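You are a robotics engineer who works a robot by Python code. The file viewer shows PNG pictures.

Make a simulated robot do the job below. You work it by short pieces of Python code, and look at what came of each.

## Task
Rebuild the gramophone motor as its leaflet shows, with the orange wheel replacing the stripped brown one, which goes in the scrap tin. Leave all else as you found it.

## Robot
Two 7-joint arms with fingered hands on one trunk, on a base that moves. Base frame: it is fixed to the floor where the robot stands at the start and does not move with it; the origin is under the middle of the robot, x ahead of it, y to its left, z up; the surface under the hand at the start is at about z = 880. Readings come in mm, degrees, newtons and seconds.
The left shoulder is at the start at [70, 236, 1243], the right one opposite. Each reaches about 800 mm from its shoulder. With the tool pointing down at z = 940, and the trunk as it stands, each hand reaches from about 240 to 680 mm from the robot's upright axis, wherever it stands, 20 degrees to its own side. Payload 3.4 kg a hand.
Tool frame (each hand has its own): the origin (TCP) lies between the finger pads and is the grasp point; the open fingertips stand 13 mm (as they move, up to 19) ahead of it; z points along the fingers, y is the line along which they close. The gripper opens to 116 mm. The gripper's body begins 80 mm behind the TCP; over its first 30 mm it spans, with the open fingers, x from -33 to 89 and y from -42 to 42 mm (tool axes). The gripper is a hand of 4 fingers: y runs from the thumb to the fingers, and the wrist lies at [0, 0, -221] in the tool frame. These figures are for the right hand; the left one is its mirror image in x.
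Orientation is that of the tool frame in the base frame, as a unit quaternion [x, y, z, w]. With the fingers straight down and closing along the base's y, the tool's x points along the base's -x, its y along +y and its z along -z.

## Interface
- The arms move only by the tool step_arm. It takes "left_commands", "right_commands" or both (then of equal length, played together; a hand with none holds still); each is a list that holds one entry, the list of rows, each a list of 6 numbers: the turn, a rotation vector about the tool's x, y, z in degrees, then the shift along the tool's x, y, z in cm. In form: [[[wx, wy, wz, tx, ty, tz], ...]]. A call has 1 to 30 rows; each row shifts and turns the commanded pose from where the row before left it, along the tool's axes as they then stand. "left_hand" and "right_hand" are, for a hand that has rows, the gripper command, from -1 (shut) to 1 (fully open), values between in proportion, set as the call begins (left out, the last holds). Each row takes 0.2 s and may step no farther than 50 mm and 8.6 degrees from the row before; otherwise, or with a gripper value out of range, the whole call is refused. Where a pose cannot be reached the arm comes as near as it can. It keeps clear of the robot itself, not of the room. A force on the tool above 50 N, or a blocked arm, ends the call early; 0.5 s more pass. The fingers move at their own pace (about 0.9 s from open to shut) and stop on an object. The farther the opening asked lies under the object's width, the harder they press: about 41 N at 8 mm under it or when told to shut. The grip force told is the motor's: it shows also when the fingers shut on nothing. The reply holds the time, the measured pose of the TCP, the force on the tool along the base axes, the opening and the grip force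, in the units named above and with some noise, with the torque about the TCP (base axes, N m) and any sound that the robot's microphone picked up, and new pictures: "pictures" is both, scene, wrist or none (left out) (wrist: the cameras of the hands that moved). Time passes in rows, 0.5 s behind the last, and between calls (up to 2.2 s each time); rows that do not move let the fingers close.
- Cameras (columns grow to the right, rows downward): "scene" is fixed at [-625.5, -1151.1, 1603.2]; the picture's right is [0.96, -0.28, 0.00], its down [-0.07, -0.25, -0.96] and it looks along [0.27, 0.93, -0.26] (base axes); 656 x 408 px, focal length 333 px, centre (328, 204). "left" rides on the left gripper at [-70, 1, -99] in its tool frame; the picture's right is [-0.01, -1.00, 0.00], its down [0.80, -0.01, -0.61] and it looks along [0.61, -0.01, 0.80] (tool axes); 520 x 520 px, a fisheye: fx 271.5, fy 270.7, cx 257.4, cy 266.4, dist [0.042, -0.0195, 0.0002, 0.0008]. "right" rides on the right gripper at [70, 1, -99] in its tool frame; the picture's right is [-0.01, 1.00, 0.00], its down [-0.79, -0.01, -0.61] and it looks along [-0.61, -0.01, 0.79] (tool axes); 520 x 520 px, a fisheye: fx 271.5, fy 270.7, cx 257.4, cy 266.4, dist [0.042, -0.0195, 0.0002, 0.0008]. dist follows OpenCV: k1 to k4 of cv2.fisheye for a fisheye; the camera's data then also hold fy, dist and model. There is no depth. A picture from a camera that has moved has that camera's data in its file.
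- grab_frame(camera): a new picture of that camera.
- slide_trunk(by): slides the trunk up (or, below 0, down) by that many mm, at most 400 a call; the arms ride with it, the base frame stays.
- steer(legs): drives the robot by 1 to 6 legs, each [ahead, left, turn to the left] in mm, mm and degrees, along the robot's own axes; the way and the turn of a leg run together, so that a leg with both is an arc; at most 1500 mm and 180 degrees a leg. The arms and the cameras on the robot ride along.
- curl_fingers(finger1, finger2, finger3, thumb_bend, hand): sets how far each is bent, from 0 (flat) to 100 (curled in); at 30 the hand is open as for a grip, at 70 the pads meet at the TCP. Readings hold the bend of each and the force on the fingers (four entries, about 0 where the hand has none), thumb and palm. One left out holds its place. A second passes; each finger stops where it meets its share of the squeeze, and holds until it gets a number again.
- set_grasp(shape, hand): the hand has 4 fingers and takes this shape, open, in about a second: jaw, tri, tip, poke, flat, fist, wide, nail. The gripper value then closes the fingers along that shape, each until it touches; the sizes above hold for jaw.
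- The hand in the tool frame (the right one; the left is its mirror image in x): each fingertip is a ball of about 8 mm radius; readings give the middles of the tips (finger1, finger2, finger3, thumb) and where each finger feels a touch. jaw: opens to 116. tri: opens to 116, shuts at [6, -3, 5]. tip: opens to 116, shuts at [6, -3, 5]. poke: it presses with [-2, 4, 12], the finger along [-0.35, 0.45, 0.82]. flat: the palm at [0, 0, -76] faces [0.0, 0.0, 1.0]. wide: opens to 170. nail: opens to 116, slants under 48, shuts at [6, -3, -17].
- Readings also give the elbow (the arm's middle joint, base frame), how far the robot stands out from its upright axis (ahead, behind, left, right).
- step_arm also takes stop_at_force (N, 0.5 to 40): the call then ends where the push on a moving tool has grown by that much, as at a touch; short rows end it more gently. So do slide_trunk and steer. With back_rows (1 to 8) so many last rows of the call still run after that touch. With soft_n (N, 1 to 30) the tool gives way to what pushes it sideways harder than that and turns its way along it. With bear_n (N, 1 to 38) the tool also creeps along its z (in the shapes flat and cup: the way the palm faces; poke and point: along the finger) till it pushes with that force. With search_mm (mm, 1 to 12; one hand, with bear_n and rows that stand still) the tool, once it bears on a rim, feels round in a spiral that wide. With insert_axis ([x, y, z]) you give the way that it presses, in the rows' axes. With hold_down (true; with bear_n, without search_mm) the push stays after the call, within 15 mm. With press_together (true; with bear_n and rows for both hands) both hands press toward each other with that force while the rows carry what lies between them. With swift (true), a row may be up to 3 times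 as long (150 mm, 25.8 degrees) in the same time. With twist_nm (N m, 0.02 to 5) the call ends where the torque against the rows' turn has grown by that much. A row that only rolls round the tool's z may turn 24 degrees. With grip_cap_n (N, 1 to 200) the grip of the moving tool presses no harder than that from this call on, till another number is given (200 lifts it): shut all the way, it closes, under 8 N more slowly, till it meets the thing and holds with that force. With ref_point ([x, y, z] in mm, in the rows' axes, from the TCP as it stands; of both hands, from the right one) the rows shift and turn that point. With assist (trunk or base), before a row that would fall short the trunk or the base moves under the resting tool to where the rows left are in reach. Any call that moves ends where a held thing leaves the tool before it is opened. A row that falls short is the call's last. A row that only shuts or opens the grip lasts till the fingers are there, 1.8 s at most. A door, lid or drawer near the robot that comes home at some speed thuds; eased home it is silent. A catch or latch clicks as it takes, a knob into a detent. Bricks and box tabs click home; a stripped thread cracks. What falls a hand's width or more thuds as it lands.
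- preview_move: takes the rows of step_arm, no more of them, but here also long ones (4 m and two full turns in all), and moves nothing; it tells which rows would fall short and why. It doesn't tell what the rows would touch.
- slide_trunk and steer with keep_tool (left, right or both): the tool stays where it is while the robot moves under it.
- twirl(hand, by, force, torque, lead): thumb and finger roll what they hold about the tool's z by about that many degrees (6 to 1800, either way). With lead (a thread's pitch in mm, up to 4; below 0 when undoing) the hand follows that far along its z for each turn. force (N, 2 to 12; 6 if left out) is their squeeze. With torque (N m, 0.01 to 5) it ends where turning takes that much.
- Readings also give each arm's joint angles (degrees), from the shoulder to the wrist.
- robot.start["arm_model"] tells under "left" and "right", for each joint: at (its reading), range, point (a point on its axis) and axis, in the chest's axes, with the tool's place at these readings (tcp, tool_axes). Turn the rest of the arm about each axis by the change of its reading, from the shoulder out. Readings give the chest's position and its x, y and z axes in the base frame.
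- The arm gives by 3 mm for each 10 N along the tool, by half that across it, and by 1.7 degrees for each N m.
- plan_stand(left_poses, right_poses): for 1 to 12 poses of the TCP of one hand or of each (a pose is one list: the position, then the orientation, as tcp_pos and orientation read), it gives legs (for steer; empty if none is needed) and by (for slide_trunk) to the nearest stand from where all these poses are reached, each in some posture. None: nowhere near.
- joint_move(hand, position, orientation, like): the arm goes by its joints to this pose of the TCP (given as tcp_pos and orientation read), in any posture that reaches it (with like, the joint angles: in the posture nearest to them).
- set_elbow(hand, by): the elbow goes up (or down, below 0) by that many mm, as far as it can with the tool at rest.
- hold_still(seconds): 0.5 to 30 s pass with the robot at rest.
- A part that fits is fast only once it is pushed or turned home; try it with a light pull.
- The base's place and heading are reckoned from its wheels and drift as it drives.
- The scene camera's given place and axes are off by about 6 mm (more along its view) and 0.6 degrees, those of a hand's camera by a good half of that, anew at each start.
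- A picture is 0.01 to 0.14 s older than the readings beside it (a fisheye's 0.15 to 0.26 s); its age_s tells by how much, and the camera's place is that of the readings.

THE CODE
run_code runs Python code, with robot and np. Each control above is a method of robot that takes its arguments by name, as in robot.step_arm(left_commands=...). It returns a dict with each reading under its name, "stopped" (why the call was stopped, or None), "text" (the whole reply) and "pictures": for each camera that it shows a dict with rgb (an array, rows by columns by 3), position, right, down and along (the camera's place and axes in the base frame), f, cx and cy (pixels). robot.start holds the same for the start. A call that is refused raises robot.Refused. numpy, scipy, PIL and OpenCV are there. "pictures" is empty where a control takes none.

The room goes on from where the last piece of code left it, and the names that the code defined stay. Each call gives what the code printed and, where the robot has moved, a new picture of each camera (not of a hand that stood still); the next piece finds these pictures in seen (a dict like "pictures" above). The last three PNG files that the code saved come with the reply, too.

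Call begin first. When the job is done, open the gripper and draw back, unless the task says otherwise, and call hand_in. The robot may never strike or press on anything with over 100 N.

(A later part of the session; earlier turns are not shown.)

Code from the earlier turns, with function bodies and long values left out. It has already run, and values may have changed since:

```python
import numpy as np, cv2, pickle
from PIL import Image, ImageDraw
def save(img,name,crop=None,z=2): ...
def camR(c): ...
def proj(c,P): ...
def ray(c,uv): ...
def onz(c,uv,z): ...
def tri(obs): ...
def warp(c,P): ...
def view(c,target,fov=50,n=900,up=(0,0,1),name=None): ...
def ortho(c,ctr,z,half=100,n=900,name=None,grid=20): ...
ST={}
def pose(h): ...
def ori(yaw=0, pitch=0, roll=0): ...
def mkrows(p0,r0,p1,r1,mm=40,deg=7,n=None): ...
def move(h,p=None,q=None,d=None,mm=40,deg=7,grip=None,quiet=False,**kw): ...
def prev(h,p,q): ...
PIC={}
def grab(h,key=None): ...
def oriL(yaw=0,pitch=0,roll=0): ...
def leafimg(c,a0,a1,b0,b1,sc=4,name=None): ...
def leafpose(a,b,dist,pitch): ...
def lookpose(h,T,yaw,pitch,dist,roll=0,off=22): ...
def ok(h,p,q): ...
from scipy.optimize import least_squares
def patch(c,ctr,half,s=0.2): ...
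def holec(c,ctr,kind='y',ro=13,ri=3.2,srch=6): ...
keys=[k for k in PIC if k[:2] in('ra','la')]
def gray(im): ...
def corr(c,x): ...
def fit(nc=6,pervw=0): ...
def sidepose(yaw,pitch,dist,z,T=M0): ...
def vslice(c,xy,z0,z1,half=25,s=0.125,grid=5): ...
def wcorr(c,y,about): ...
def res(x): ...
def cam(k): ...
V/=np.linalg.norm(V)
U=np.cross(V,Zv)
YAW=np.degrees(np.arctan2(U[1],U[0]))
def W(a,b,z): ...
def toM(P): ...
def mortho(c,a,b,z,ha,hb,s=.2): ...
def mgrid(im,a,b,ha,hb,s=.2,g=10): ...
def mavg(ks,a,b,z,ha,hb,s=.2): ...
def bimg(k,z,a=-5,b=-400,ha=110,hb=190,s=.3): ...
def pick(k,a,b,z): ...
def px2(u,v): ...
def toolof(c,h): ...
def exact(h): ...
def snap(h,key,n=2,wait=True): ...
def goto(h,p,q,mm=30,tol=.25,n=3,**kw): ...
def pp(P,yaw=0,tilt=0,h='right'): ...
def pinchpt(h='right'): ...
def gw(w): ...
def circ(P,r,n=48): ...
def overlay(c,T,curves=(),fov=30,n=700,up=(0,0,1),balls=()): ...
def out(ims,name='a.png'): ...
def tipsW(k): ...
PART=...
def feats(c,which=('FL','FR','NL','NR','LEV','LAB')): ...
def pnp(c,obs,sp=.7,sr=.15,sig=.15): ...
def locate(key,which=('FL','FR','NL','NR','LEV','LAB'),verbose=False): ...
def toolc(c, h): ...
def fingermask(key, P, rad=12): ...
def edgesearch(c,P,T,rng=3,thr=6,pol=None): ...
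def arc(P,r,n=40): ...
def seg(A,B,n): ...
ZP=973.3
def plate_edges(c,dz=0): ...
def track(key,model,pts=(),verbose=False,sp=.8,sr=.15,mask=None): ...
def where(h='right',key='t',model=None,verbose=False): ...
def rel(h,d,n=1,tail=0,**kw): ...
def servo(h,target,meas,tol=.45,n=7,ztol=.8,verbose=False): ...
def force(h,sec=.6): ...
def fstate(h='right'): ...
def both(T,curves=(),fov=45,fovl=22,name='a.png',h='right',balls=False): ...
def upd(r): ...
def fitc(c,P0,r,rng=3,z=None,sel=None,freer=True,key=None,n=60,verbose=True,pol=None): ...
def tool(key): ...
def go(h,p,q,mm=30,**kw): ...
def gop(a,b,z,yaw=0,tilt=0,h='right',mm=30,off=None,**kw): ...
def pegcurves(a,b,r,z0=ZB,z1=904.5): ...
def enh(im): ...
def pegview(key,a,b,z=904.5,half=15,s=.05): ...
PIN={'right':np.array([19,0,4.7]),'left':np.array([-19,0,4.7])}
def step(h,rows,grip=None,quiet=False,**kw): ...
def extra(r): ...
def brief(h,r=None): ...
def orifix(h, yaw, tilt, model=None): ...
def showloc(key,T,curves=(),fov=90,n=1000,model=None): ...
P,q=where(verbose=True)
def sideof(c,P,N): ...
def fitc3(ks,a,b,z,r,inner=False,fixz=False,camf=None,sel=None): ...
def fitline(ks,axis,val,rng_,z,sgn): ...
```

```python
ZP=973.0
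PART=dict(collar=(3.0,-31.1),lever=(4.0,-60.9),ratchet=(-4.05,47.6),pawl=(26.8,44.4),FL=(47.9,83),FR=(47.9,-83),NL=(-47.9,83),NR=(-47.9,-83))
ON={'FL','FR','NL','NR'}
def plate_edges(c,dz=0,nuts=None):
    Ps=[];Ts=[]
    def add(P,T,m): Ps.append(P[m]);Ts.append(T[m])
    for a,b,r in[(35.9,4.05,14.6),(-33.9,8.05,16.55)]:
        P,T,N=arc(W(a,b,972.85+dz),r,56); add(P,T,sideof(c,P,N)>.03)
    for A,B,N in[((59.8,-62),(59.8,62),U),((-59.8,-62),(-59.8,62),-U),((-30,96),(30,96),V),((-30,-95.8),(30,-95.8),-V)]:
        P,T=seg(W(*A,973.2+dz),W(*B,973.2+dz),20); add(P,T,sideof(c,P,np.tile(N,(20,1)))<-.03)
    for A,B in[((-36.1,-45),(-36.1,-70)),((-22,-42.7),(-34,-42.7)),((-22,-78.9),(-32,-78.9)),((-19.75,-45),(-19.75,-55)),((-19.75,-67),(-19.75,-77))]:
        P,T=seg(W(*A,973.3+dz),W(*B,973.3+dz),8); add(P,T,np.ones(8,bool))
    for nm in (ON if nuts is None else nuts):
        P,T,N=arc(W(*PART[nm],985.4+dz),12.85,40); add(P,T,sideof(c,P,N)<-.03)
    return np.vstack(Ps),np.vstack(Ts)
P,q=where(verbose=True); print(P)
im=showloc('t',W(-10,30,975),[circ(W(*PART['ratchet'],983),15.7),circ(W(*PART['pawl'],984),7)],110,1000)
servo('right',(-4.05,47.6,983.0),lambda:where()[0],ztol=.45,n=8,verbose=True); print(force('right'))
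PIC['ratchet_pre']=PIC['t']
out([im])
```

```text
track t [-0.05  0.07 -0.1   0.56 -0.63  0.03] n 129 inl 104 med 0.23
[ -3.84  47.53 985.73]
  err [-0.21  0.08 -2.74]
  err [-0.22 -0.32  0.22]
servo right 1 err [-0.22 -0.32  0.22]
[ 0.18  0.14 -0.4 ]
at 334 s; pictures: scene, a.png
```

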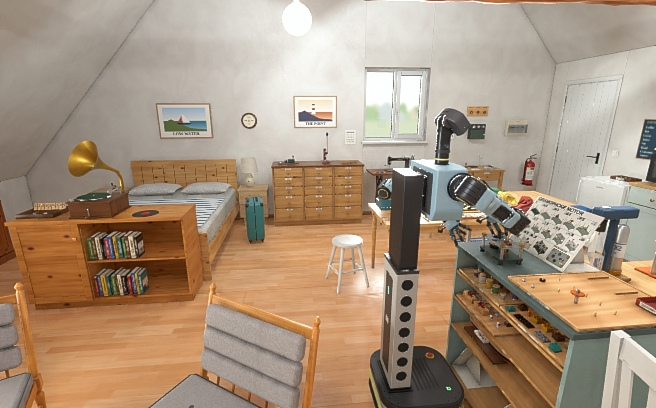

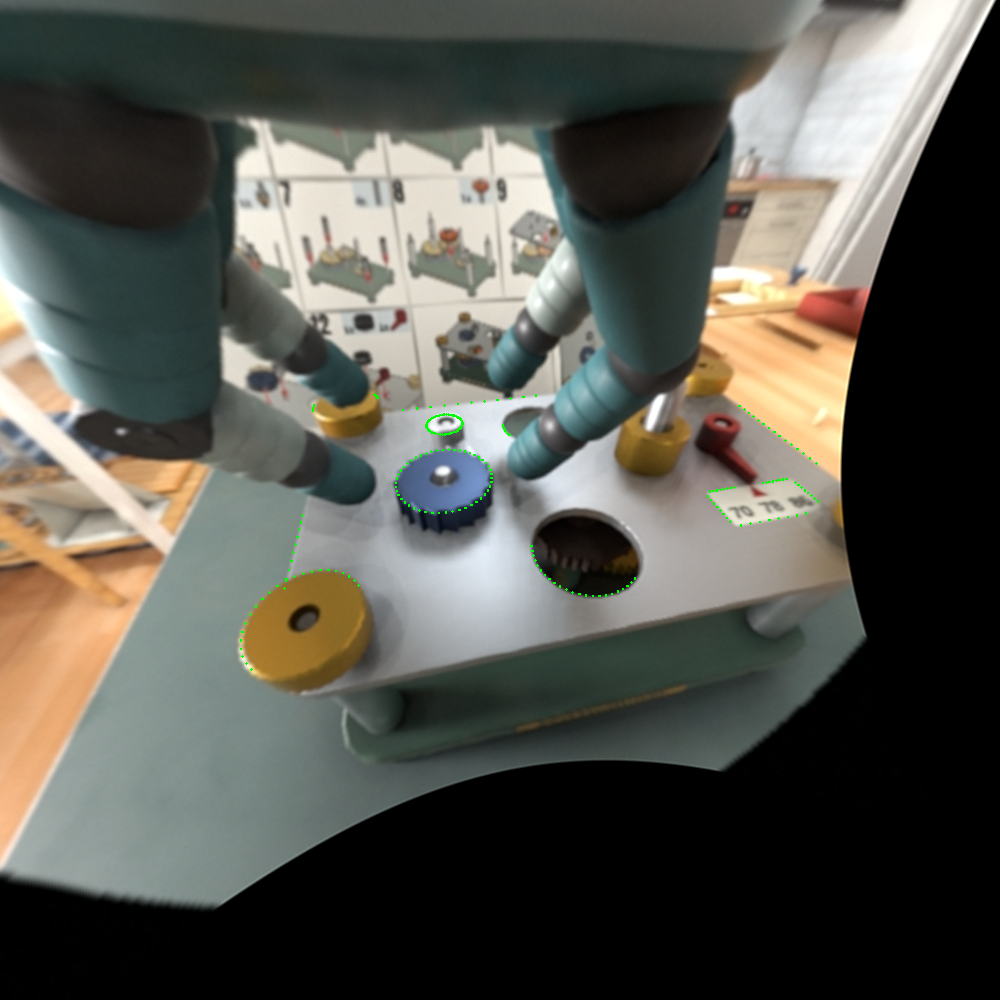

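```python
r=step('right',[[0]*6]*5,grip=-1,quiet=True,grip_cap_n=8); print(force('right')); fstate()
c=snap('right','ratchet_grip'); im=overlay(c,W(-4,47.6,983),(),35,600)
for i in range(4):
    r=rel('right',(0,0,1.5)); print(force('right'),ST['right_finger forces'],ST.get('right_touch'))
c=snap('right','t'); cl=snap('left','tl',wait=False)
out([im,overlay(c,W(-4,47.6,988),(),35,600)])
```

```text
[ 0.75  0.35 -0.2 ]
  w 16.2 g 4.3 ff [6.5, 0.0, 0.0, 0.0, 6.4, 0.0] tips [[19.0, 19.8, 4.7], [-19.9, 4.3, 4.2], [-18.9, -3.9, 3.9], [18.4, -20.4, 3.6]] {'right_touch': [[19.1, 16.5, 4.2], None, None, [19.1, -15.4, 4.4]]}
[ 0.31 -0.04 -1.1 ] [2.3, 0.0, 0.0, 0.0, 2.4, 0.0] [[20.1, 14.5, 6.7], None, None, [20.0, -16.3, 6.3]]
[-0.   -0.51  0.9 ] [1.8, 0.0, 0.1, 0.0, 1.7, 0.1] [[21.4, 14.1, 6.9], None, None, [20.4, -15.9, 7.1]]
[ 0.31 -0.04  3.8 ] [2.3, 0.0, 0.0, 0.0, 1.9, 0.0] [[20.6, 15.5, 8.9], None, None, [21.3, -15.5, 9.7]]
[ 0.71  2.59 -0.7 ] [5.3, 0.1, 0.0, 0.0, 3.1, 0.0] [[21.1, 16.1, 11.4], None, None, [21.4, -16.8, 11.9]]
at 342 s; pictures: scene, right, a.png
```

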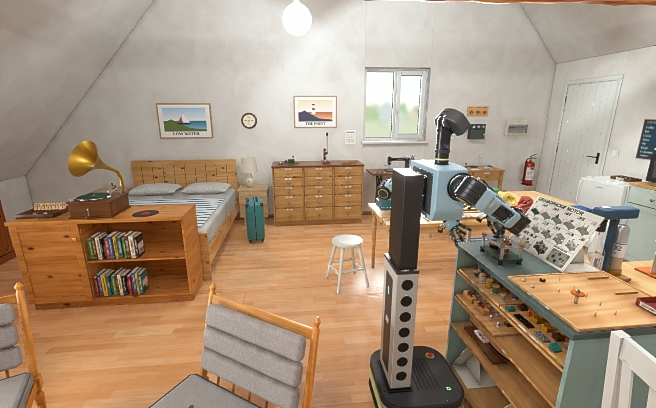

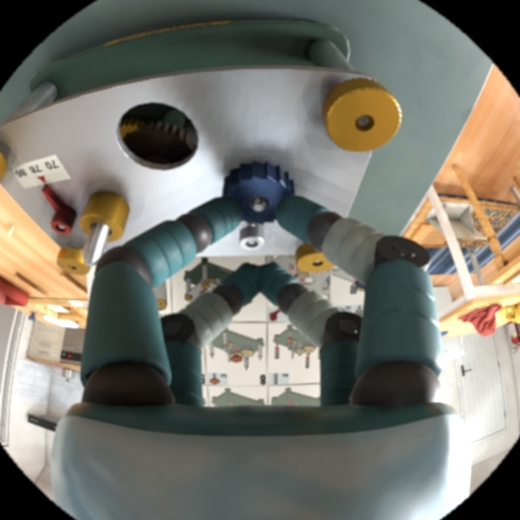

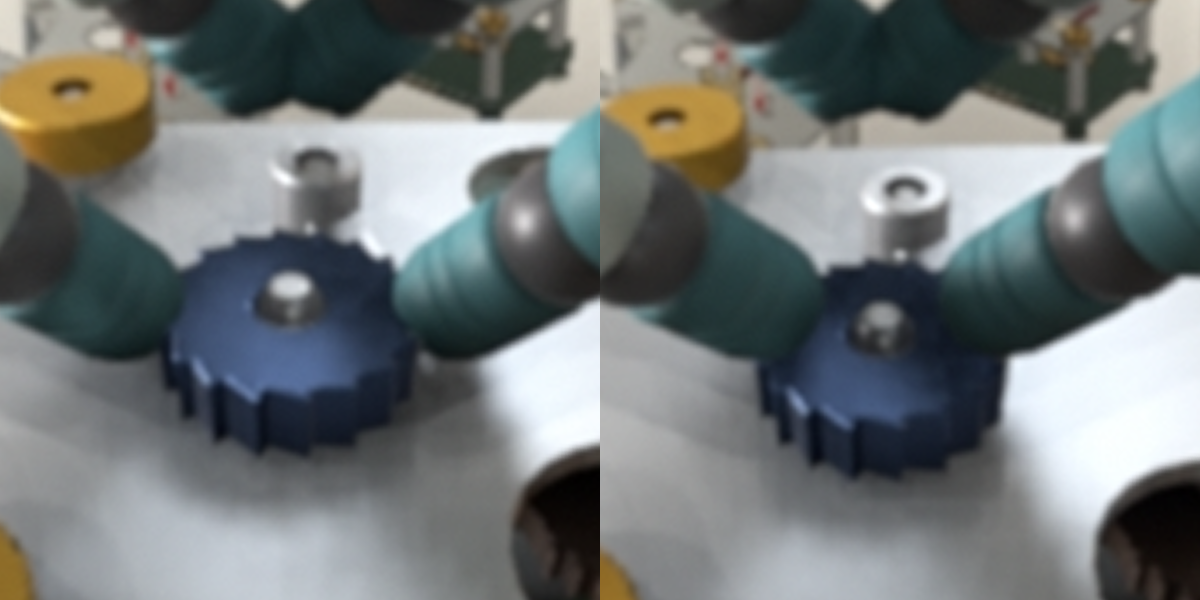

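```python
step('right',[[0]*6]*2,grip=gw(42),quiet=True); rel('right',(0,0,55),4)
upd(robot.set_grasp(shape='nail',hand='right'))
p,q=pp(W(-4,47.6,1010),-35+0,0)
q=ori(YAW+0,0); go('right',W(-20,40,1020),ori(-20,0))
ims=[]
for w in(42,26):
    step('right',[[0]*6]*2,grip=gw(w),quiet=True); c=snap('right','nail%d'%w); cl=snap('left','tl%d'%w,wait=False); print(ST['right_fingertips'])
    p,q=tool('nail%d'%w)
    # picture of the near pair in its own plane (tool x=19)
    for cc in(c,cl):
        ys=np.arange(90,-90,-.25); zs=np.arange(-70,10,.25); Pt=np.zeros((len(zs),len(ys),3)); Pt[...,0]=19; Pt[...,1]=ys[None]; Pt[...,2]=zs[:,None]
        im=Image.fromarray(warp(cc,p+q.apply(Pt.reshape(-1,3)).reshape(Pt.shape))); D=ImageDraw.Draw(im)
        for y in range(-80,90,10):
            for z in range(-60,10,10): u=(90-y)*4;v=(z+70)*4; D.line([u-2,v,u+2,v],fill=(255,0,0));D.line([u,v-2,u,v+2],fill=(255,0,0))
            D.text(((90-y)*4-6,1),str(y),fill=(255,0,0))
        for z in range(-60,10,10): D.text((1,(z+70)*4-5),str(z),fill=(255,0,0))
        ims.append(np.array(im))
Image.fromarray(np.vstack([np.hstack(ims[:2]),np.hstack(ims[2:])])).save('a.png')
```

```text
[[18.5, 27.2, -14.6], [-18.4, 27.1, -14.7], [-19.0, -27.2, -15.2], [19.1, -27.3, -15.0]]
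[[18.9, 21.5, -16.7], [-18.9, 20.9, -17.2], [-19.3, -21.3, -16.4], [18.9, -21.1, -17.3]]
at 351 s; pictures: scene, right, a.png
```

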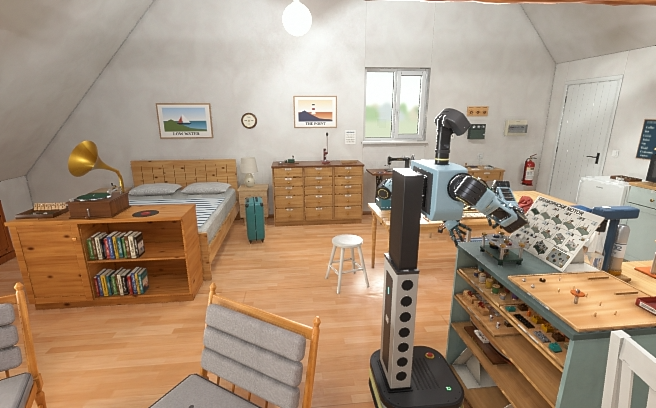

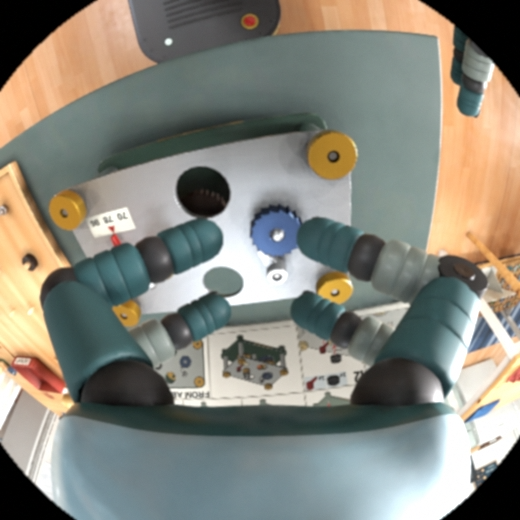

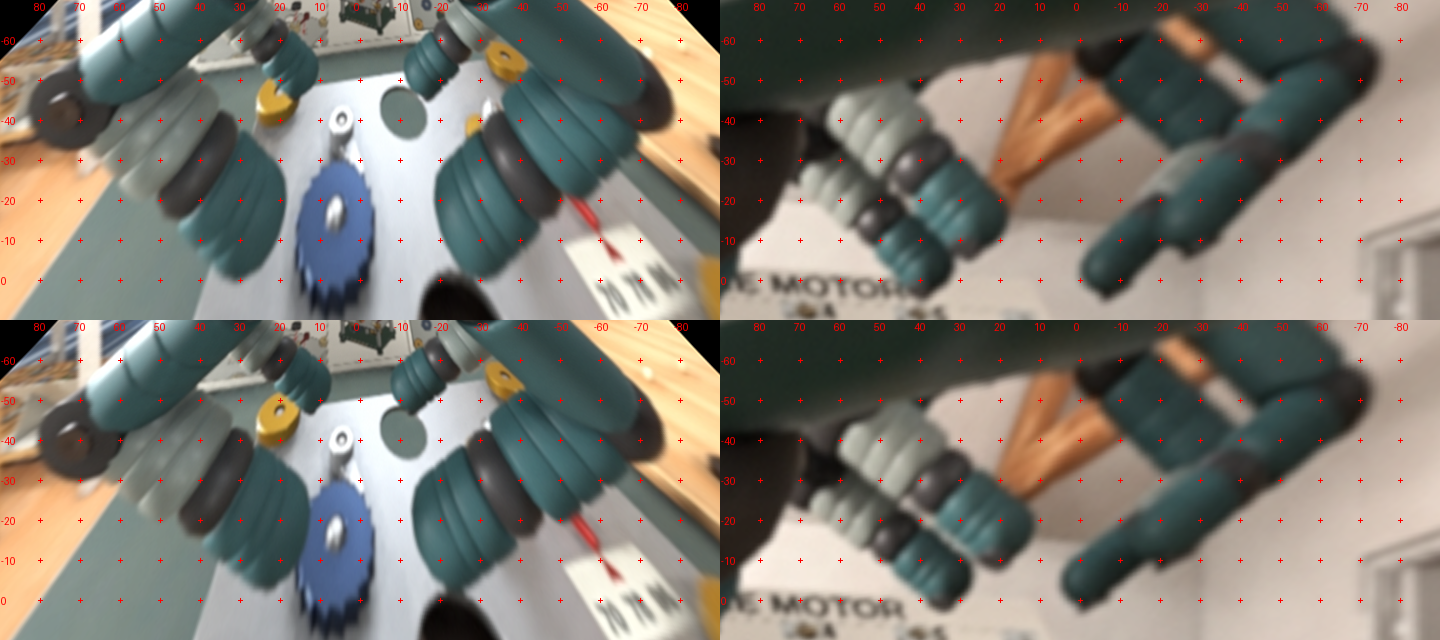

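```python
def shape(h,sh):
    upd(robot.set_grasp(shape=sh,hand=h)); sx=1 if h=='right' else -1
    PIN[h]=np.array([19.*sx,0,-17.3 if sh=='nail' else 4.7])
PIN['right']=np.array([19.,0,-17.3])
step('right',[[0]*6]*2,grip=gw(24),quiet=True)
gop(*PART['pawl'],1020,0,10,mm=15); gop(*PART['pawl'],1000,0,10,mm=10); print(orifix('right',0,10))
servo('right',(*PART['pawl'],994),lambda:where()[0])
def touchdown(h,dist,F=1.5,rate=.5,chunk=30):
    n=int(np.ceil(dist/rate)); 
    while n>0:
        k=min(n,chunk); r=rel(h,(0,0,-k*rate),k,tail=0,stop_at_force=F); n-=k
        if r['stopped']: return True
    return False
servo('right',(*PART['pawl'],985.5),lambda:where()[0]); print(force('right'))
both(W(*PART['pawl'],982),fov=40,fovl=25)
```

```text
[-0.02  0.35  0.18]
servo right 7 err [ 0.32  0.42 -1.02]
servo right 2 err [ 0.43 -0.11 -0.61]
[0.3  0.57 0.  ]
at 367 s; pictures: scene, right, a.png
```

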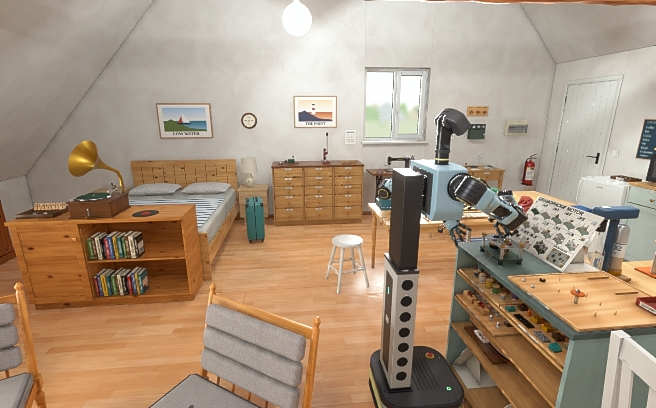

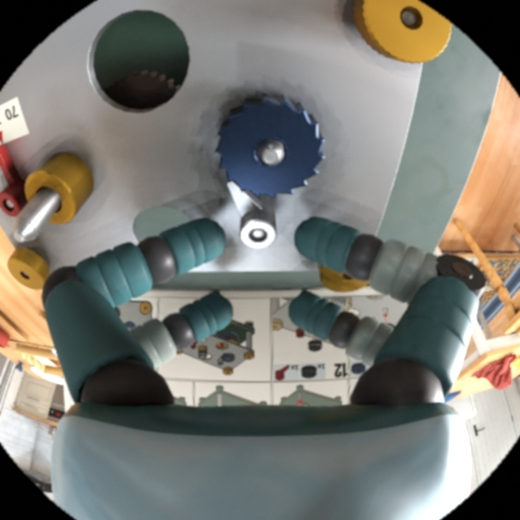

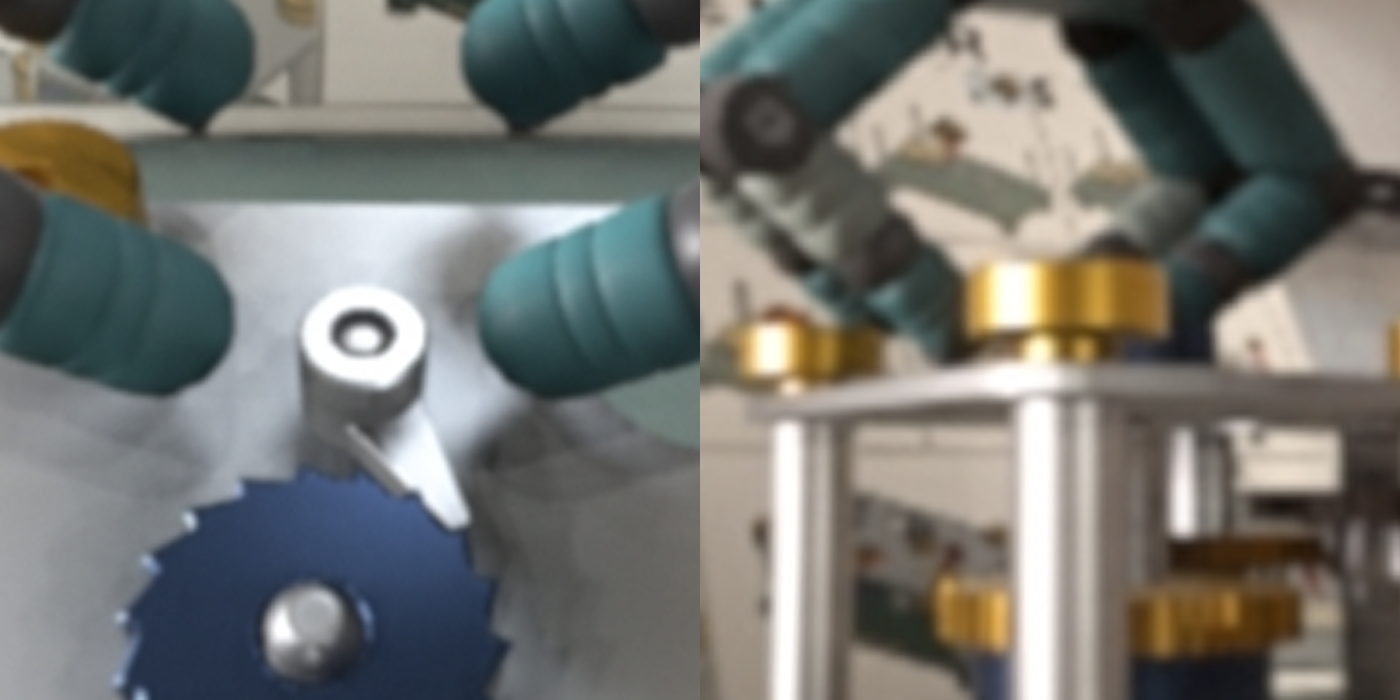

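```python
PIC['pawl_pre']=PIC['t']
def downaxis(h): return [float(x) for x in pose(h)[1].inv().apply([0,0,-1])]
rel('right',(0,-.6,-1.5))
r=step('right',[[0]*6]*8,bear_n=2,insert_axis=downaxis('right')); print(pinchpt(),force('right'))
r=step('right',[[0]*6]*6,grip=-1,grip_cap_n=10,bear_n=2,insert_axis=downaxis('right')); print(force('right')); fstate()
P,q=where(verbose=True); print(P); PIC['pawl_grip']=PIC['t']; im=overlay(cam('t'),W(*PART['pawl'],983),(),35,600)
for i in range(4):
    r=rel('right',(0,0,1.5)); print(force('right'),ST['right_finger forces'],ST.get('right_touch'))
c=snap('right','t'); 
out([im,overlay(c,W(*PART['pawl'],988),(),35,600)])
```

```text
right p [706.9 167.6 967.9] zax [ 0.16 -0.03 -0.99] yaw -10.7 F [1.1, -0.4, 1.9] M [0.0, 0.09, 0.03] w 24.1 g 0.1 t 369.0 
[ 27.52  44.98 981.96] [0.51 0.51 1.2 ]
right p [705.9 169.5 971.4] zax [ 0.16 -0.03 -0.99] yaw -10.7 F [1.0, -0.5, 3.9] M [0.03, 0.04, -0.04] w 2.0 g 10.2 t 371.5 
[ 1.35 -0.14  6.7 ]
  w 1.8 g 10.3 ff [6.9, 0.0, 0.1, 0.0, 7.2, 0.0] tips [[19.6, 7.7, -21.3], [-18.3, 2.9, -17.2], [-19.0, -4.1, -17.1], [18.7, -8.4, -20.2]] {'right_touch': [[20.3, 6.2, -14.5], None, None, [19.7, -5.9, -13.3]]}
track t [ 0.1  -0.16  0.09  0.54 -0.7   0.13] n 88 inl 67 med 0.23
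[ 27.41  44.12 985.34]
[ 1.   -0.41  6.  ] [4.7, 0.0, 0.0, 0.1, 5.2, 0.0] [[20.2, 5.9, -13.3], None, None, [20.4, -6.3, -12.7]]
[0.88 4.35 6.  ] [1.6, 0.1, 0.0, 0.1, 1.4, 0.0] [[20.5, 2.2, -14.7], None, None, [21.0, -2.9, -14.8]]
[-0.91  4.1   4.3 ] [2.7, 0.1, 0.0, 0.0, 0.8, 0.0] [[17.4, 2.8, -12.6], None, None, [18.4, -2.1, -13.5]]
[0.61 2.06 2.3 ] [3.6, 0.0, 0.0, 0.0, 0.0, 0.0] [[20.4, 1.7, -13.7], None, None, None]
at 378 s; pictures: scene, right, a.png
```

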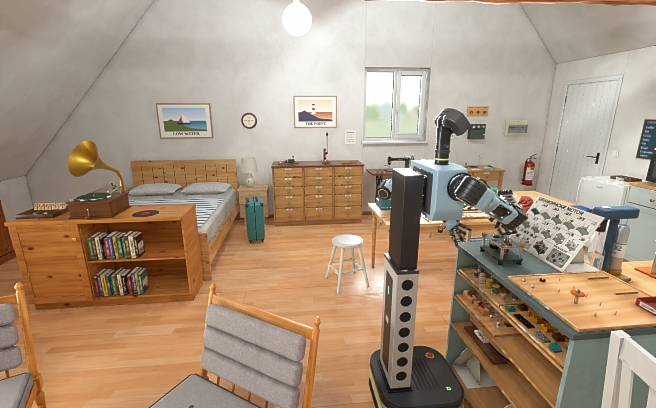

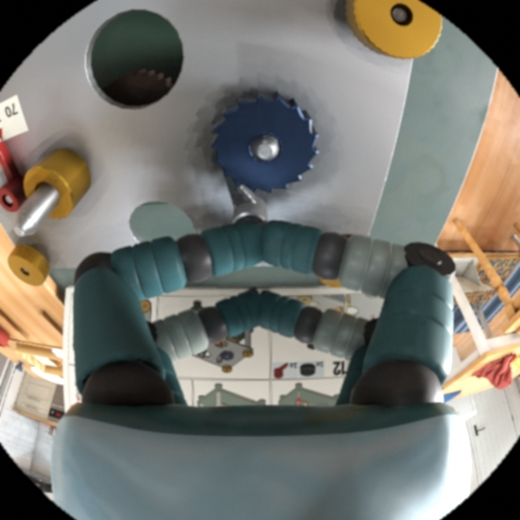

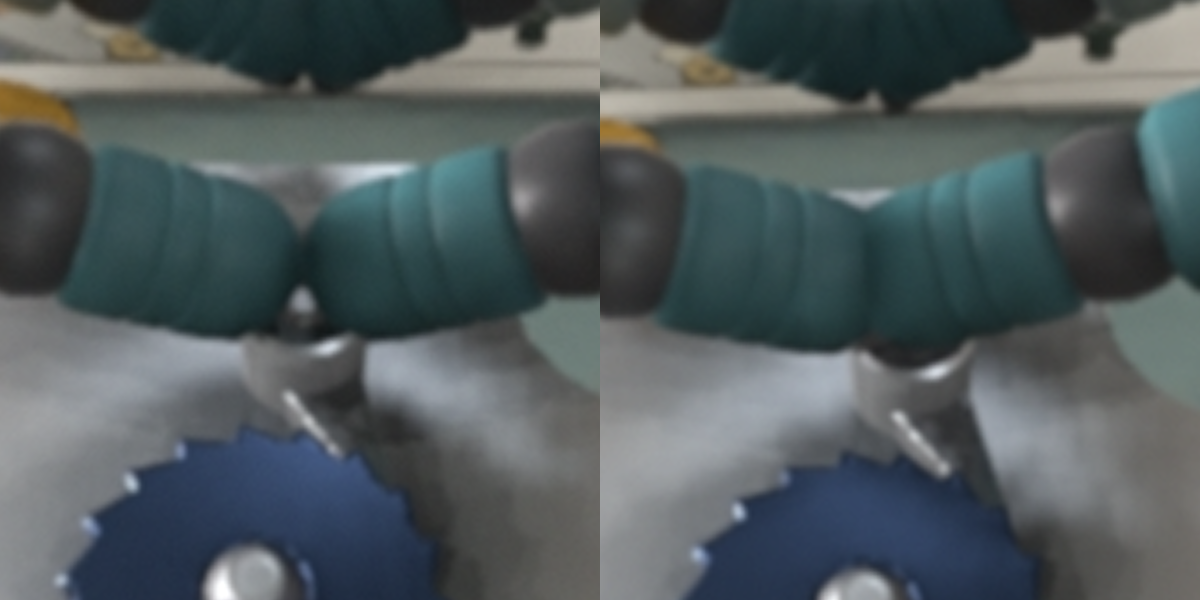

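```python
rel('right',(0,0,4)); step('right',[[0]*6]*2,grip=gw(24),quiet=True); rel('right',(0,0,60),4)
go('right',W(20,-20,1075),ori(YAW,0))
ims=[]
for sh in('flat','jaw','wide'):
    upd(robot.set_grasp(shape=sh,hand='right')); print(sh,ST['right_grip_width'],ST['right_fingertips'],ST['right_bend'])
    for g in(0,-.45,-.8):
        step('right',[[0]*6]*2,grip=g,quiet=True); print('  ',g,ST['right_grip_width'],ST['right_fingertips'],ST['right_bend'])
        if g==-.45: ims.append(snap('right','t',1)['rgb'])
out(ims)
```

```text
STOP: stopped in row 1 (right hand): the held thing left the tool; the commanded pose is now the measured one
flat 0.2 [[19.3, 29.6, 13.8], [-18.5, 12.7, 12.8], [-18.5, -12.5, 12.9], [19.7, 19.7, 2.0]] [52.0, 64.0, 64.0, 0.0]
   0 0.2 [[19.4, 32.7, 15.3], [-19.1, 10.5, 13.0], [-19.4, -11.2, 13.7], [19.2, 21.0, 2.0]] [49.0, 64.0, 63.0, 0.0]
   -0.45 0.2 [[19.4, 32.7, 15.3], [-19.1, 10.5, 13.0], [-19.4, -11.2, 13.7], [19.2, 21.0, 2.0]] [49.0, 64.0, 63.0, 0.0]
   -0.8 0.2 [[19.4, 32.7, 15.3], [-19.1, 10.5, 13.0], [-19.4, -11.2, 13.7], [19.2, 21.0, 2.0]] [49.0, 64.0, 63.0, 0.0]
jaw 115.3 [[19.4, 63.2, 4.6], [-19.2, 63.8, 5.9], [-19.4, -64.0, 5.9], [19.4, -62.0, 6.8]] [31.0, 31.0, 31.0, 31.0]
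   0 57.3 [[18.6, 38.0, 5.1], [-19.1, 37.3, 5.1], [-19.1, -36.6, 5.4], [19.2, -36.9, 4.4]] [50.0, 50.0, 50.0, 50.0]
   -0.45 31.7 [[19.6, 24.2, 5.0], [-19.4, 24.1, 4.7], [-19.1, -23.9, 5.2], [18.6, -23.9, 5.2]] [59.0, 59.0, 59.0, 59.0]
   -0.8 10.7 [[18.9, 11.7, 3.8], [-18.6, 11.2, 3.6], [-19.1, -12.8, 2.8], [18.7, -13.6, 5.4]] [67.0, 67.0, 67.0, 66.0]
wide 170.0 [[18.8, 90.4, -10.4], [-19.0, 88.9, -8.6], [-18.9, -91.3, -10.1], [18.7, -91.0, -11.9]] [0.0, 4.0, 0.0, 0.0]
   0 83.4 [[19.0, 50.0, 5.5], [-18.7, 49.5, 4.7], [-19.2, -50.5, 5.2], [18.6, -51.5, 5.1]] [41.0, 41.0, 41.0, 42.0]
   -0.45 47.6 [[18.7, 31.3, 4.3], [-18.7, 30.8, 3.8], [-20.1, -30.1, 3.9], [19.0, -31.3, 3.9]] [54.0, 54.0, 55.0, 53.0]
   -0.8 15.8 [[19.2, 16.0, 5.3], [-19.0, 17.3, 5.5], [-19.1, -16.5, 4.2], [19.1, -15.5, 4.8]] [65.0, 64.0, 64.0, 65.0]
at 413 s; pictures: scene, right, a.png
```

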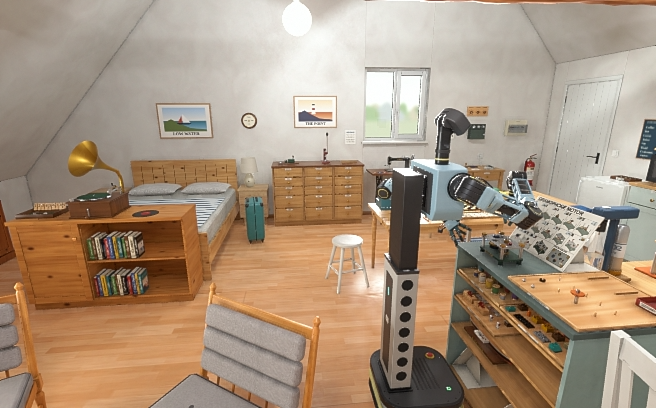

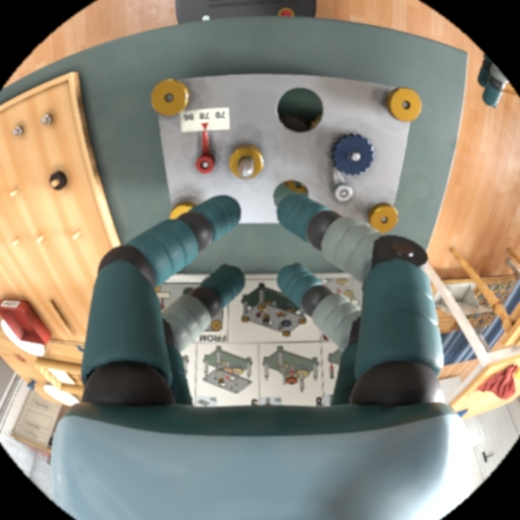

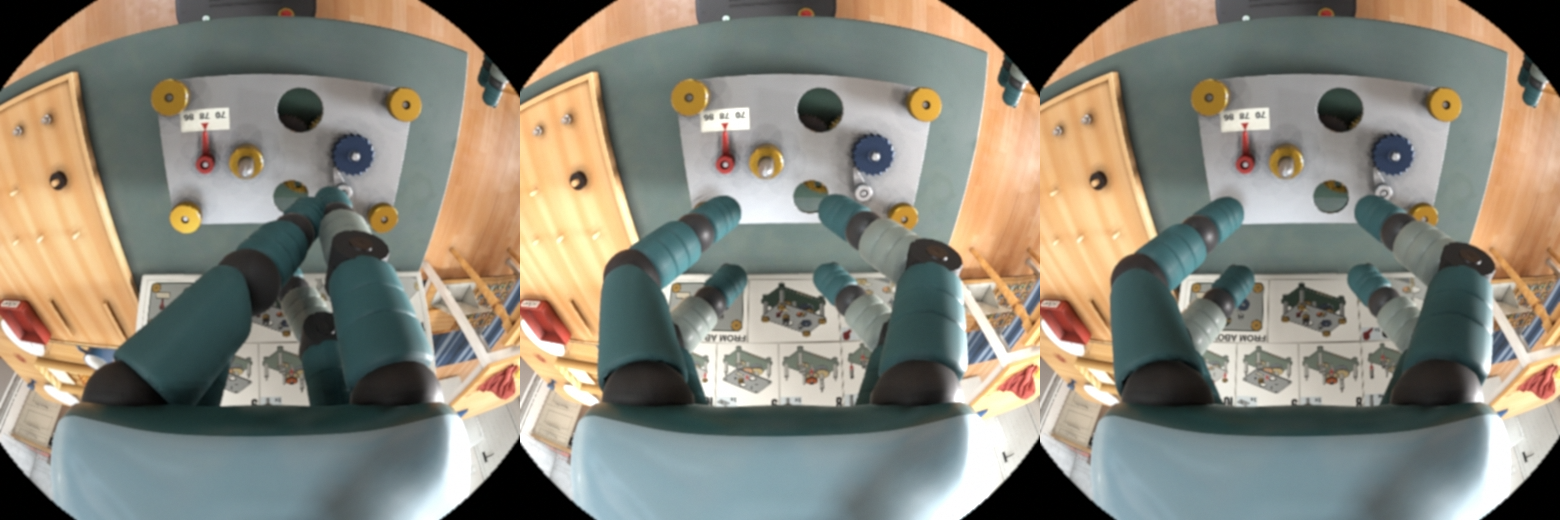

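```python
shape('right','tip'); step('right',[[0]*6]*2,grip=gw(23),quiet=True)
gop(*PART['pawl'],1030,0,8,mm=20); gop(*PART['pawl'],998,0,8,mm=10); print(orifix('right',0,8))
servo('right',(26.8,44.2,986),lambda:where()[0],n=5)
r=step('right',[[0]*6]*10,bear_n=2,insert_axis=downaxis('right')); P,q=where(); print(P,force('right')); fstate()
r=step('right',[[0]*6]*4,grip=-1,grip_cap_n=15); print(force('right')); fstate()
P,q=where(verbose=True); print(P); PIC['pawl_grip']=PIC['t']; im=overlay(cam('t'),W(*PART['pawl'],983),(),30,600)
out([im])
```

```text
[-0.17  0.02 -0.15]
servo right 5 err [ 0.57 -0.41 -0.2 ]
right p [701.2 169.3 989.3] zax [ 0.13 -0.03 -0.99] yaw -11.3 F [0.3, -0.1, 3.3] M [-0.03, 0.04, 0.01] w 21.0 g 0.0 t 427.3 
[ 25.67  44.51 982.08] [-0.39 -0.59  3.9 ]
  w 20.9 g 0.0 ff [0.0, 0.0, 0.1, 0.0, 0.0, 0.0] tips [[18.5, 19.1, 4.6], [-19.3, 18.9, 5.0], [-18.4, -18.9, 4.9], [19.0, -18.6, 5.5]] {}
right p [698.4 169.4 996.1] zax [ 0.14 -0.02 -0.99] yaw -11.2 F [-3.1, -1.6, 25.3] M [0.09, 0.54, 0.0] w 0.0 g 15.1 t 429.9 
[-0.33  0.65  4.5 ]
  w 0.0 g 14.5 ff [0.1, 0.1, 0.0, 0.0, 0.0, 0.1] tips [[18.5, 7.0, 3.9], [-18.8, 1.2, 1.2], [-19.2, -5.0, 5.9], [19.5, 0.3, 1.9]] {}
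track t [ 0.02 -0.13  0.11  0.81 -0.85  0.46] n 166 inl 144 med 0.20
[ 23.93  44.93 989.77]
at 431 s; hardest force stop 62 N; pictures: scene, right, a.png
```

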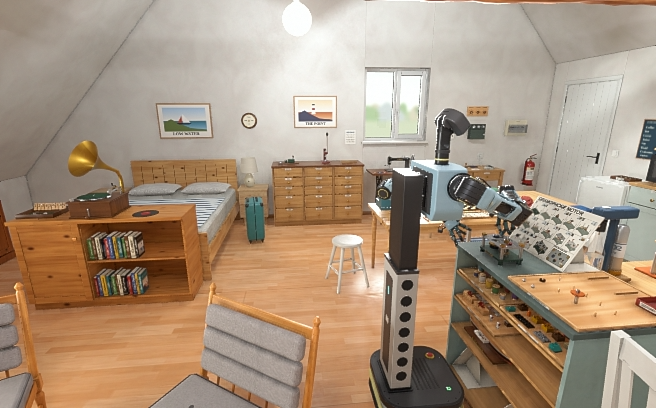

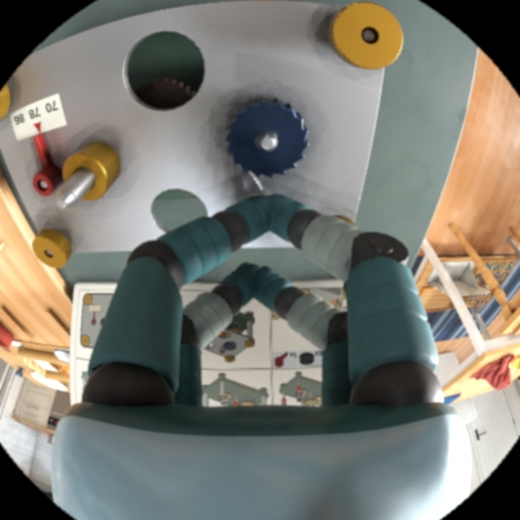

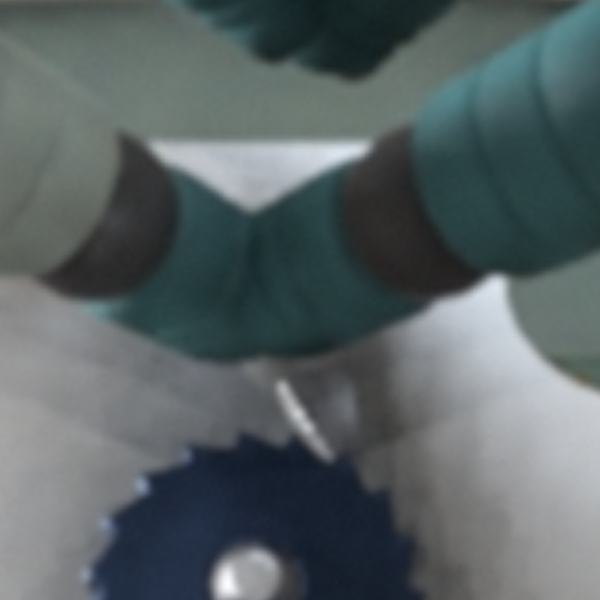

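```python
rel('right',(0,0,6),2); step('right',[[0]*6]*2,grip=gw(30),quiet=True,grip_cap_n=5); rel('right',(0,0,25),3)
c=snap('right','t'); c=track('t',plate_edges,verbose=True); cl=snap('left','tl',wait=False)
out([overlay(c,W(15,45,980),[circ(W(*PART['ratchet'],983),15.7),circ(W(*PART['pawl'],984),6.8)],35,700),overlay(cl,W(15,45,985),(),25,700)])
```

```text
NOTE: stops so far: 1, the hardest at 62 N
  NOTE: stops so far: 1, the hardest at 62 N
  NOTE: stops so far: 1, the hardest at 62 N
track t [-0.17 -0.02  0.16  0.28 -0.58  0.61] n 178 inl 162 med 0.14
at 435 s; pictures: scene, right, a.png
```

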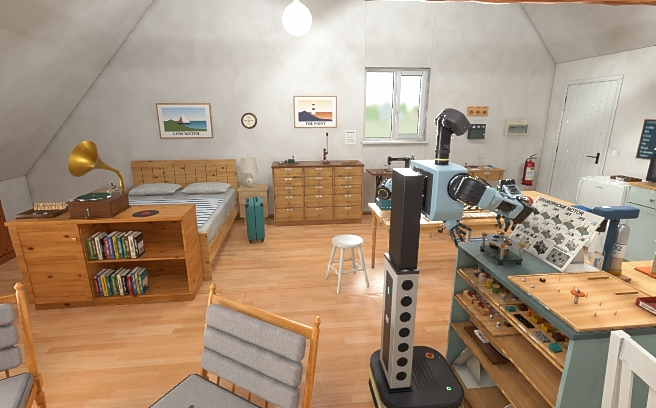

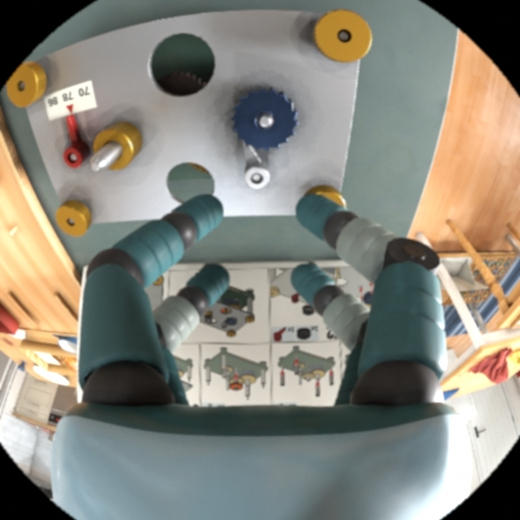

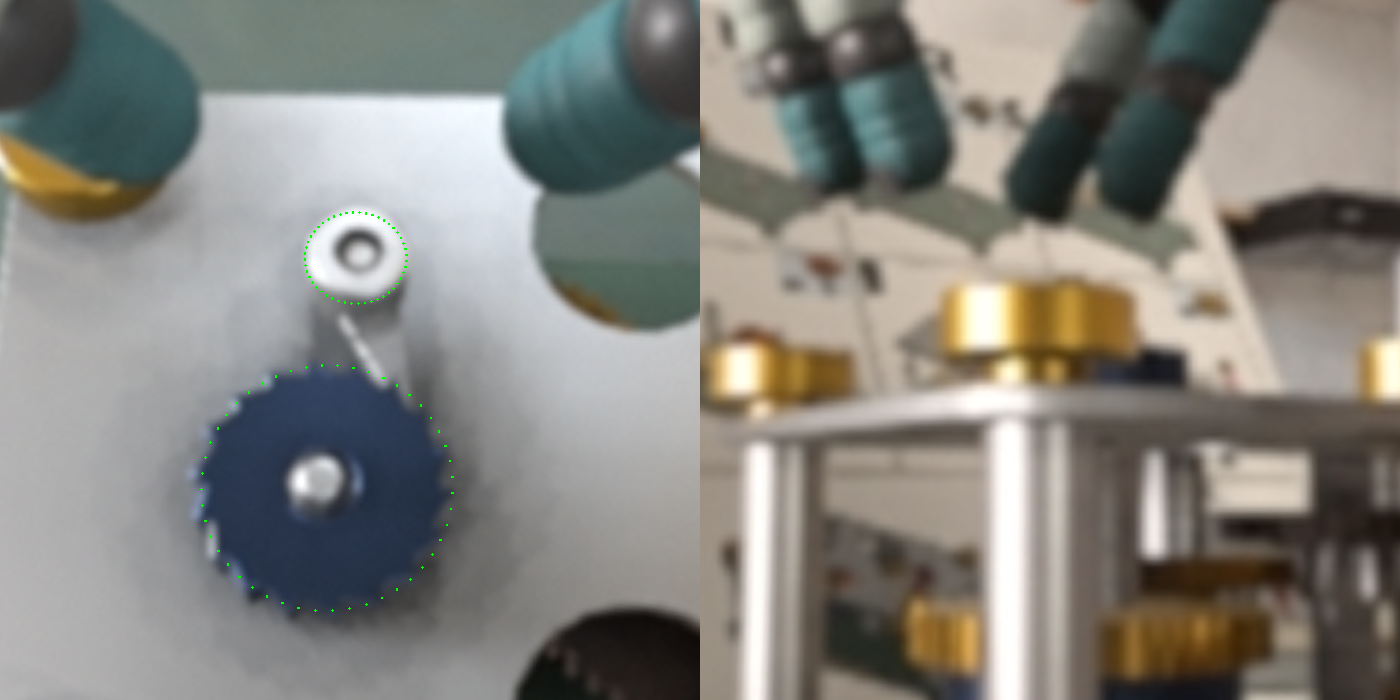

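```python
def extra(r): return ' / '.join(l for l in r['text'].split('\n') if l.strip() and not any(l.startswith(k) for k in('left_','right_','clock','trunk travel','robot x','stands out','chest','left joints','right joints','stops so far')))
step('right',[[0]*6]*2,grip=gw(38),quiet=True)
gop(*PART['NL'],1025,0,22,mm=15); gop(*PART['NL'],1000,0,22,mm=10); print(orifix('right',0,22))
servo('right',(*PART['NL'],990),lambda:where()[0],n=3)
servo('right',(*PART['NL'],983.2),lambda:where()[0],n=6,ztol=.5); print(force('right'))
ims=[];ims2=[]
for w in(32,28.5,25,21.5,18):
    step('right',[[0]*6]*2,grip=gw(w),quiet=True,grip_cap_n=6); F=force('right'); print(w,F,ST['right_moment']); fstate()
    P,q=where(); print('   true',P); cl=snap('left','tl',1,wait=False)
    ims.append(overlay(cl,W(*PART['NL'],986),(),22,480)); ims2.append(overlay(PIC['t']['loc'],W(*PART['NL'],984),(),30,480))
    if F[2]>6: break
Image.fromarray(np.vstack([np.hstack(ims[-3:]),np.hstack(ims2[-3:])])).save('a.png')
```

```text
[-0.26  0.24  0.33]
servo right 3 err [-0.1   0.78 -0.24]
servo right 6 err [-0.33 -0.72  0.06]
[-1.37  0.75 -0.3 ]
32 [ 0.15 -0.78 -0.8 ] [-0.01, -0.01, 0.03]
  w 30.5 g 0.1 ff [0.0, 0.0, 0.1, 0.1, 0.0, 0.1] tips [[19.1, 24.2, 4.8], [-19.0, 23.8, 4.7], [-19.0, -24.3, 5.4], [19.0, -23.7, 5.0]] {}
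   true [-47.54  83.73 983.06]
28.5 [-0.71 -0.04 -0.2 ] [-0.01, -0.01, 0.0]
  w 28.2 g 0.1 ff [0.1, 0.0, 0.0, 0.1, 0.1, 0.0] tips [[18.6, 21.4, 5.6], [-18.7, 21.7, 5.4], [-18.4, -21.6, 5.4], [18.7, -23.3, 4.6]] {}
   true [-47.55  83.74 983.07]
25 [-0.08 -1.14  1.  ] [0.0, 0.0, 0.0]
  w 23.6 g 0.6 ff [1.1, 0.0, 0.1, 0.0, 1.5, 0.0] tips [[18.9, 20.2, 5.0], [-18.4, 17.3, 3.9], [-19.2, -16.5, 3.4], [18.2, -20.3, 3.7]] {'right_touch': [[18.7, 13.1, 3.5], None, None, [18.7, -12.5, 3.9]]}
   true [-47.35  83.76 983.14]
21.5 [ 0.02 -1.12  1.1 ] [-0.03, -0.01, -0.02]
  w 20.0 g 1.8 ff [3.9, 0.1, 0.1, 0.1, 4.5, 0.1] tips [[19.4, 18.3, 4.5], [-18.7, 12.4, 2.7], [-18.8, -13.0, 3.0], [18.9, -18.8, 5.6]] {'right_touch': [[19.6, 12.9, 4.1], None, None, [19.3, -13.4, 5.2]]}
   true [-47.29  83.66 983.1 ]
18 [ 1.   -0.92  1.3 ] [-0.01, -0.01, -0.01]
  w 19.3 g 5.6 ff [5.8, 0.1, 0.0, 0.1, 6.8, 0.1] tips [[19.4, 18.3, 4.5], [-19.0, 9.0, 1.0], [-19.1, -9.2, 1.5], [18.8, -19.1, 4.7]] {'right_touch': [[20.5, 12.6, 3.8], None, None, [19.6, -12.7, 4.0]]}
   true [-47.15  83.58 983.15]
at 462 s; pictures: scene, right, a.png
```

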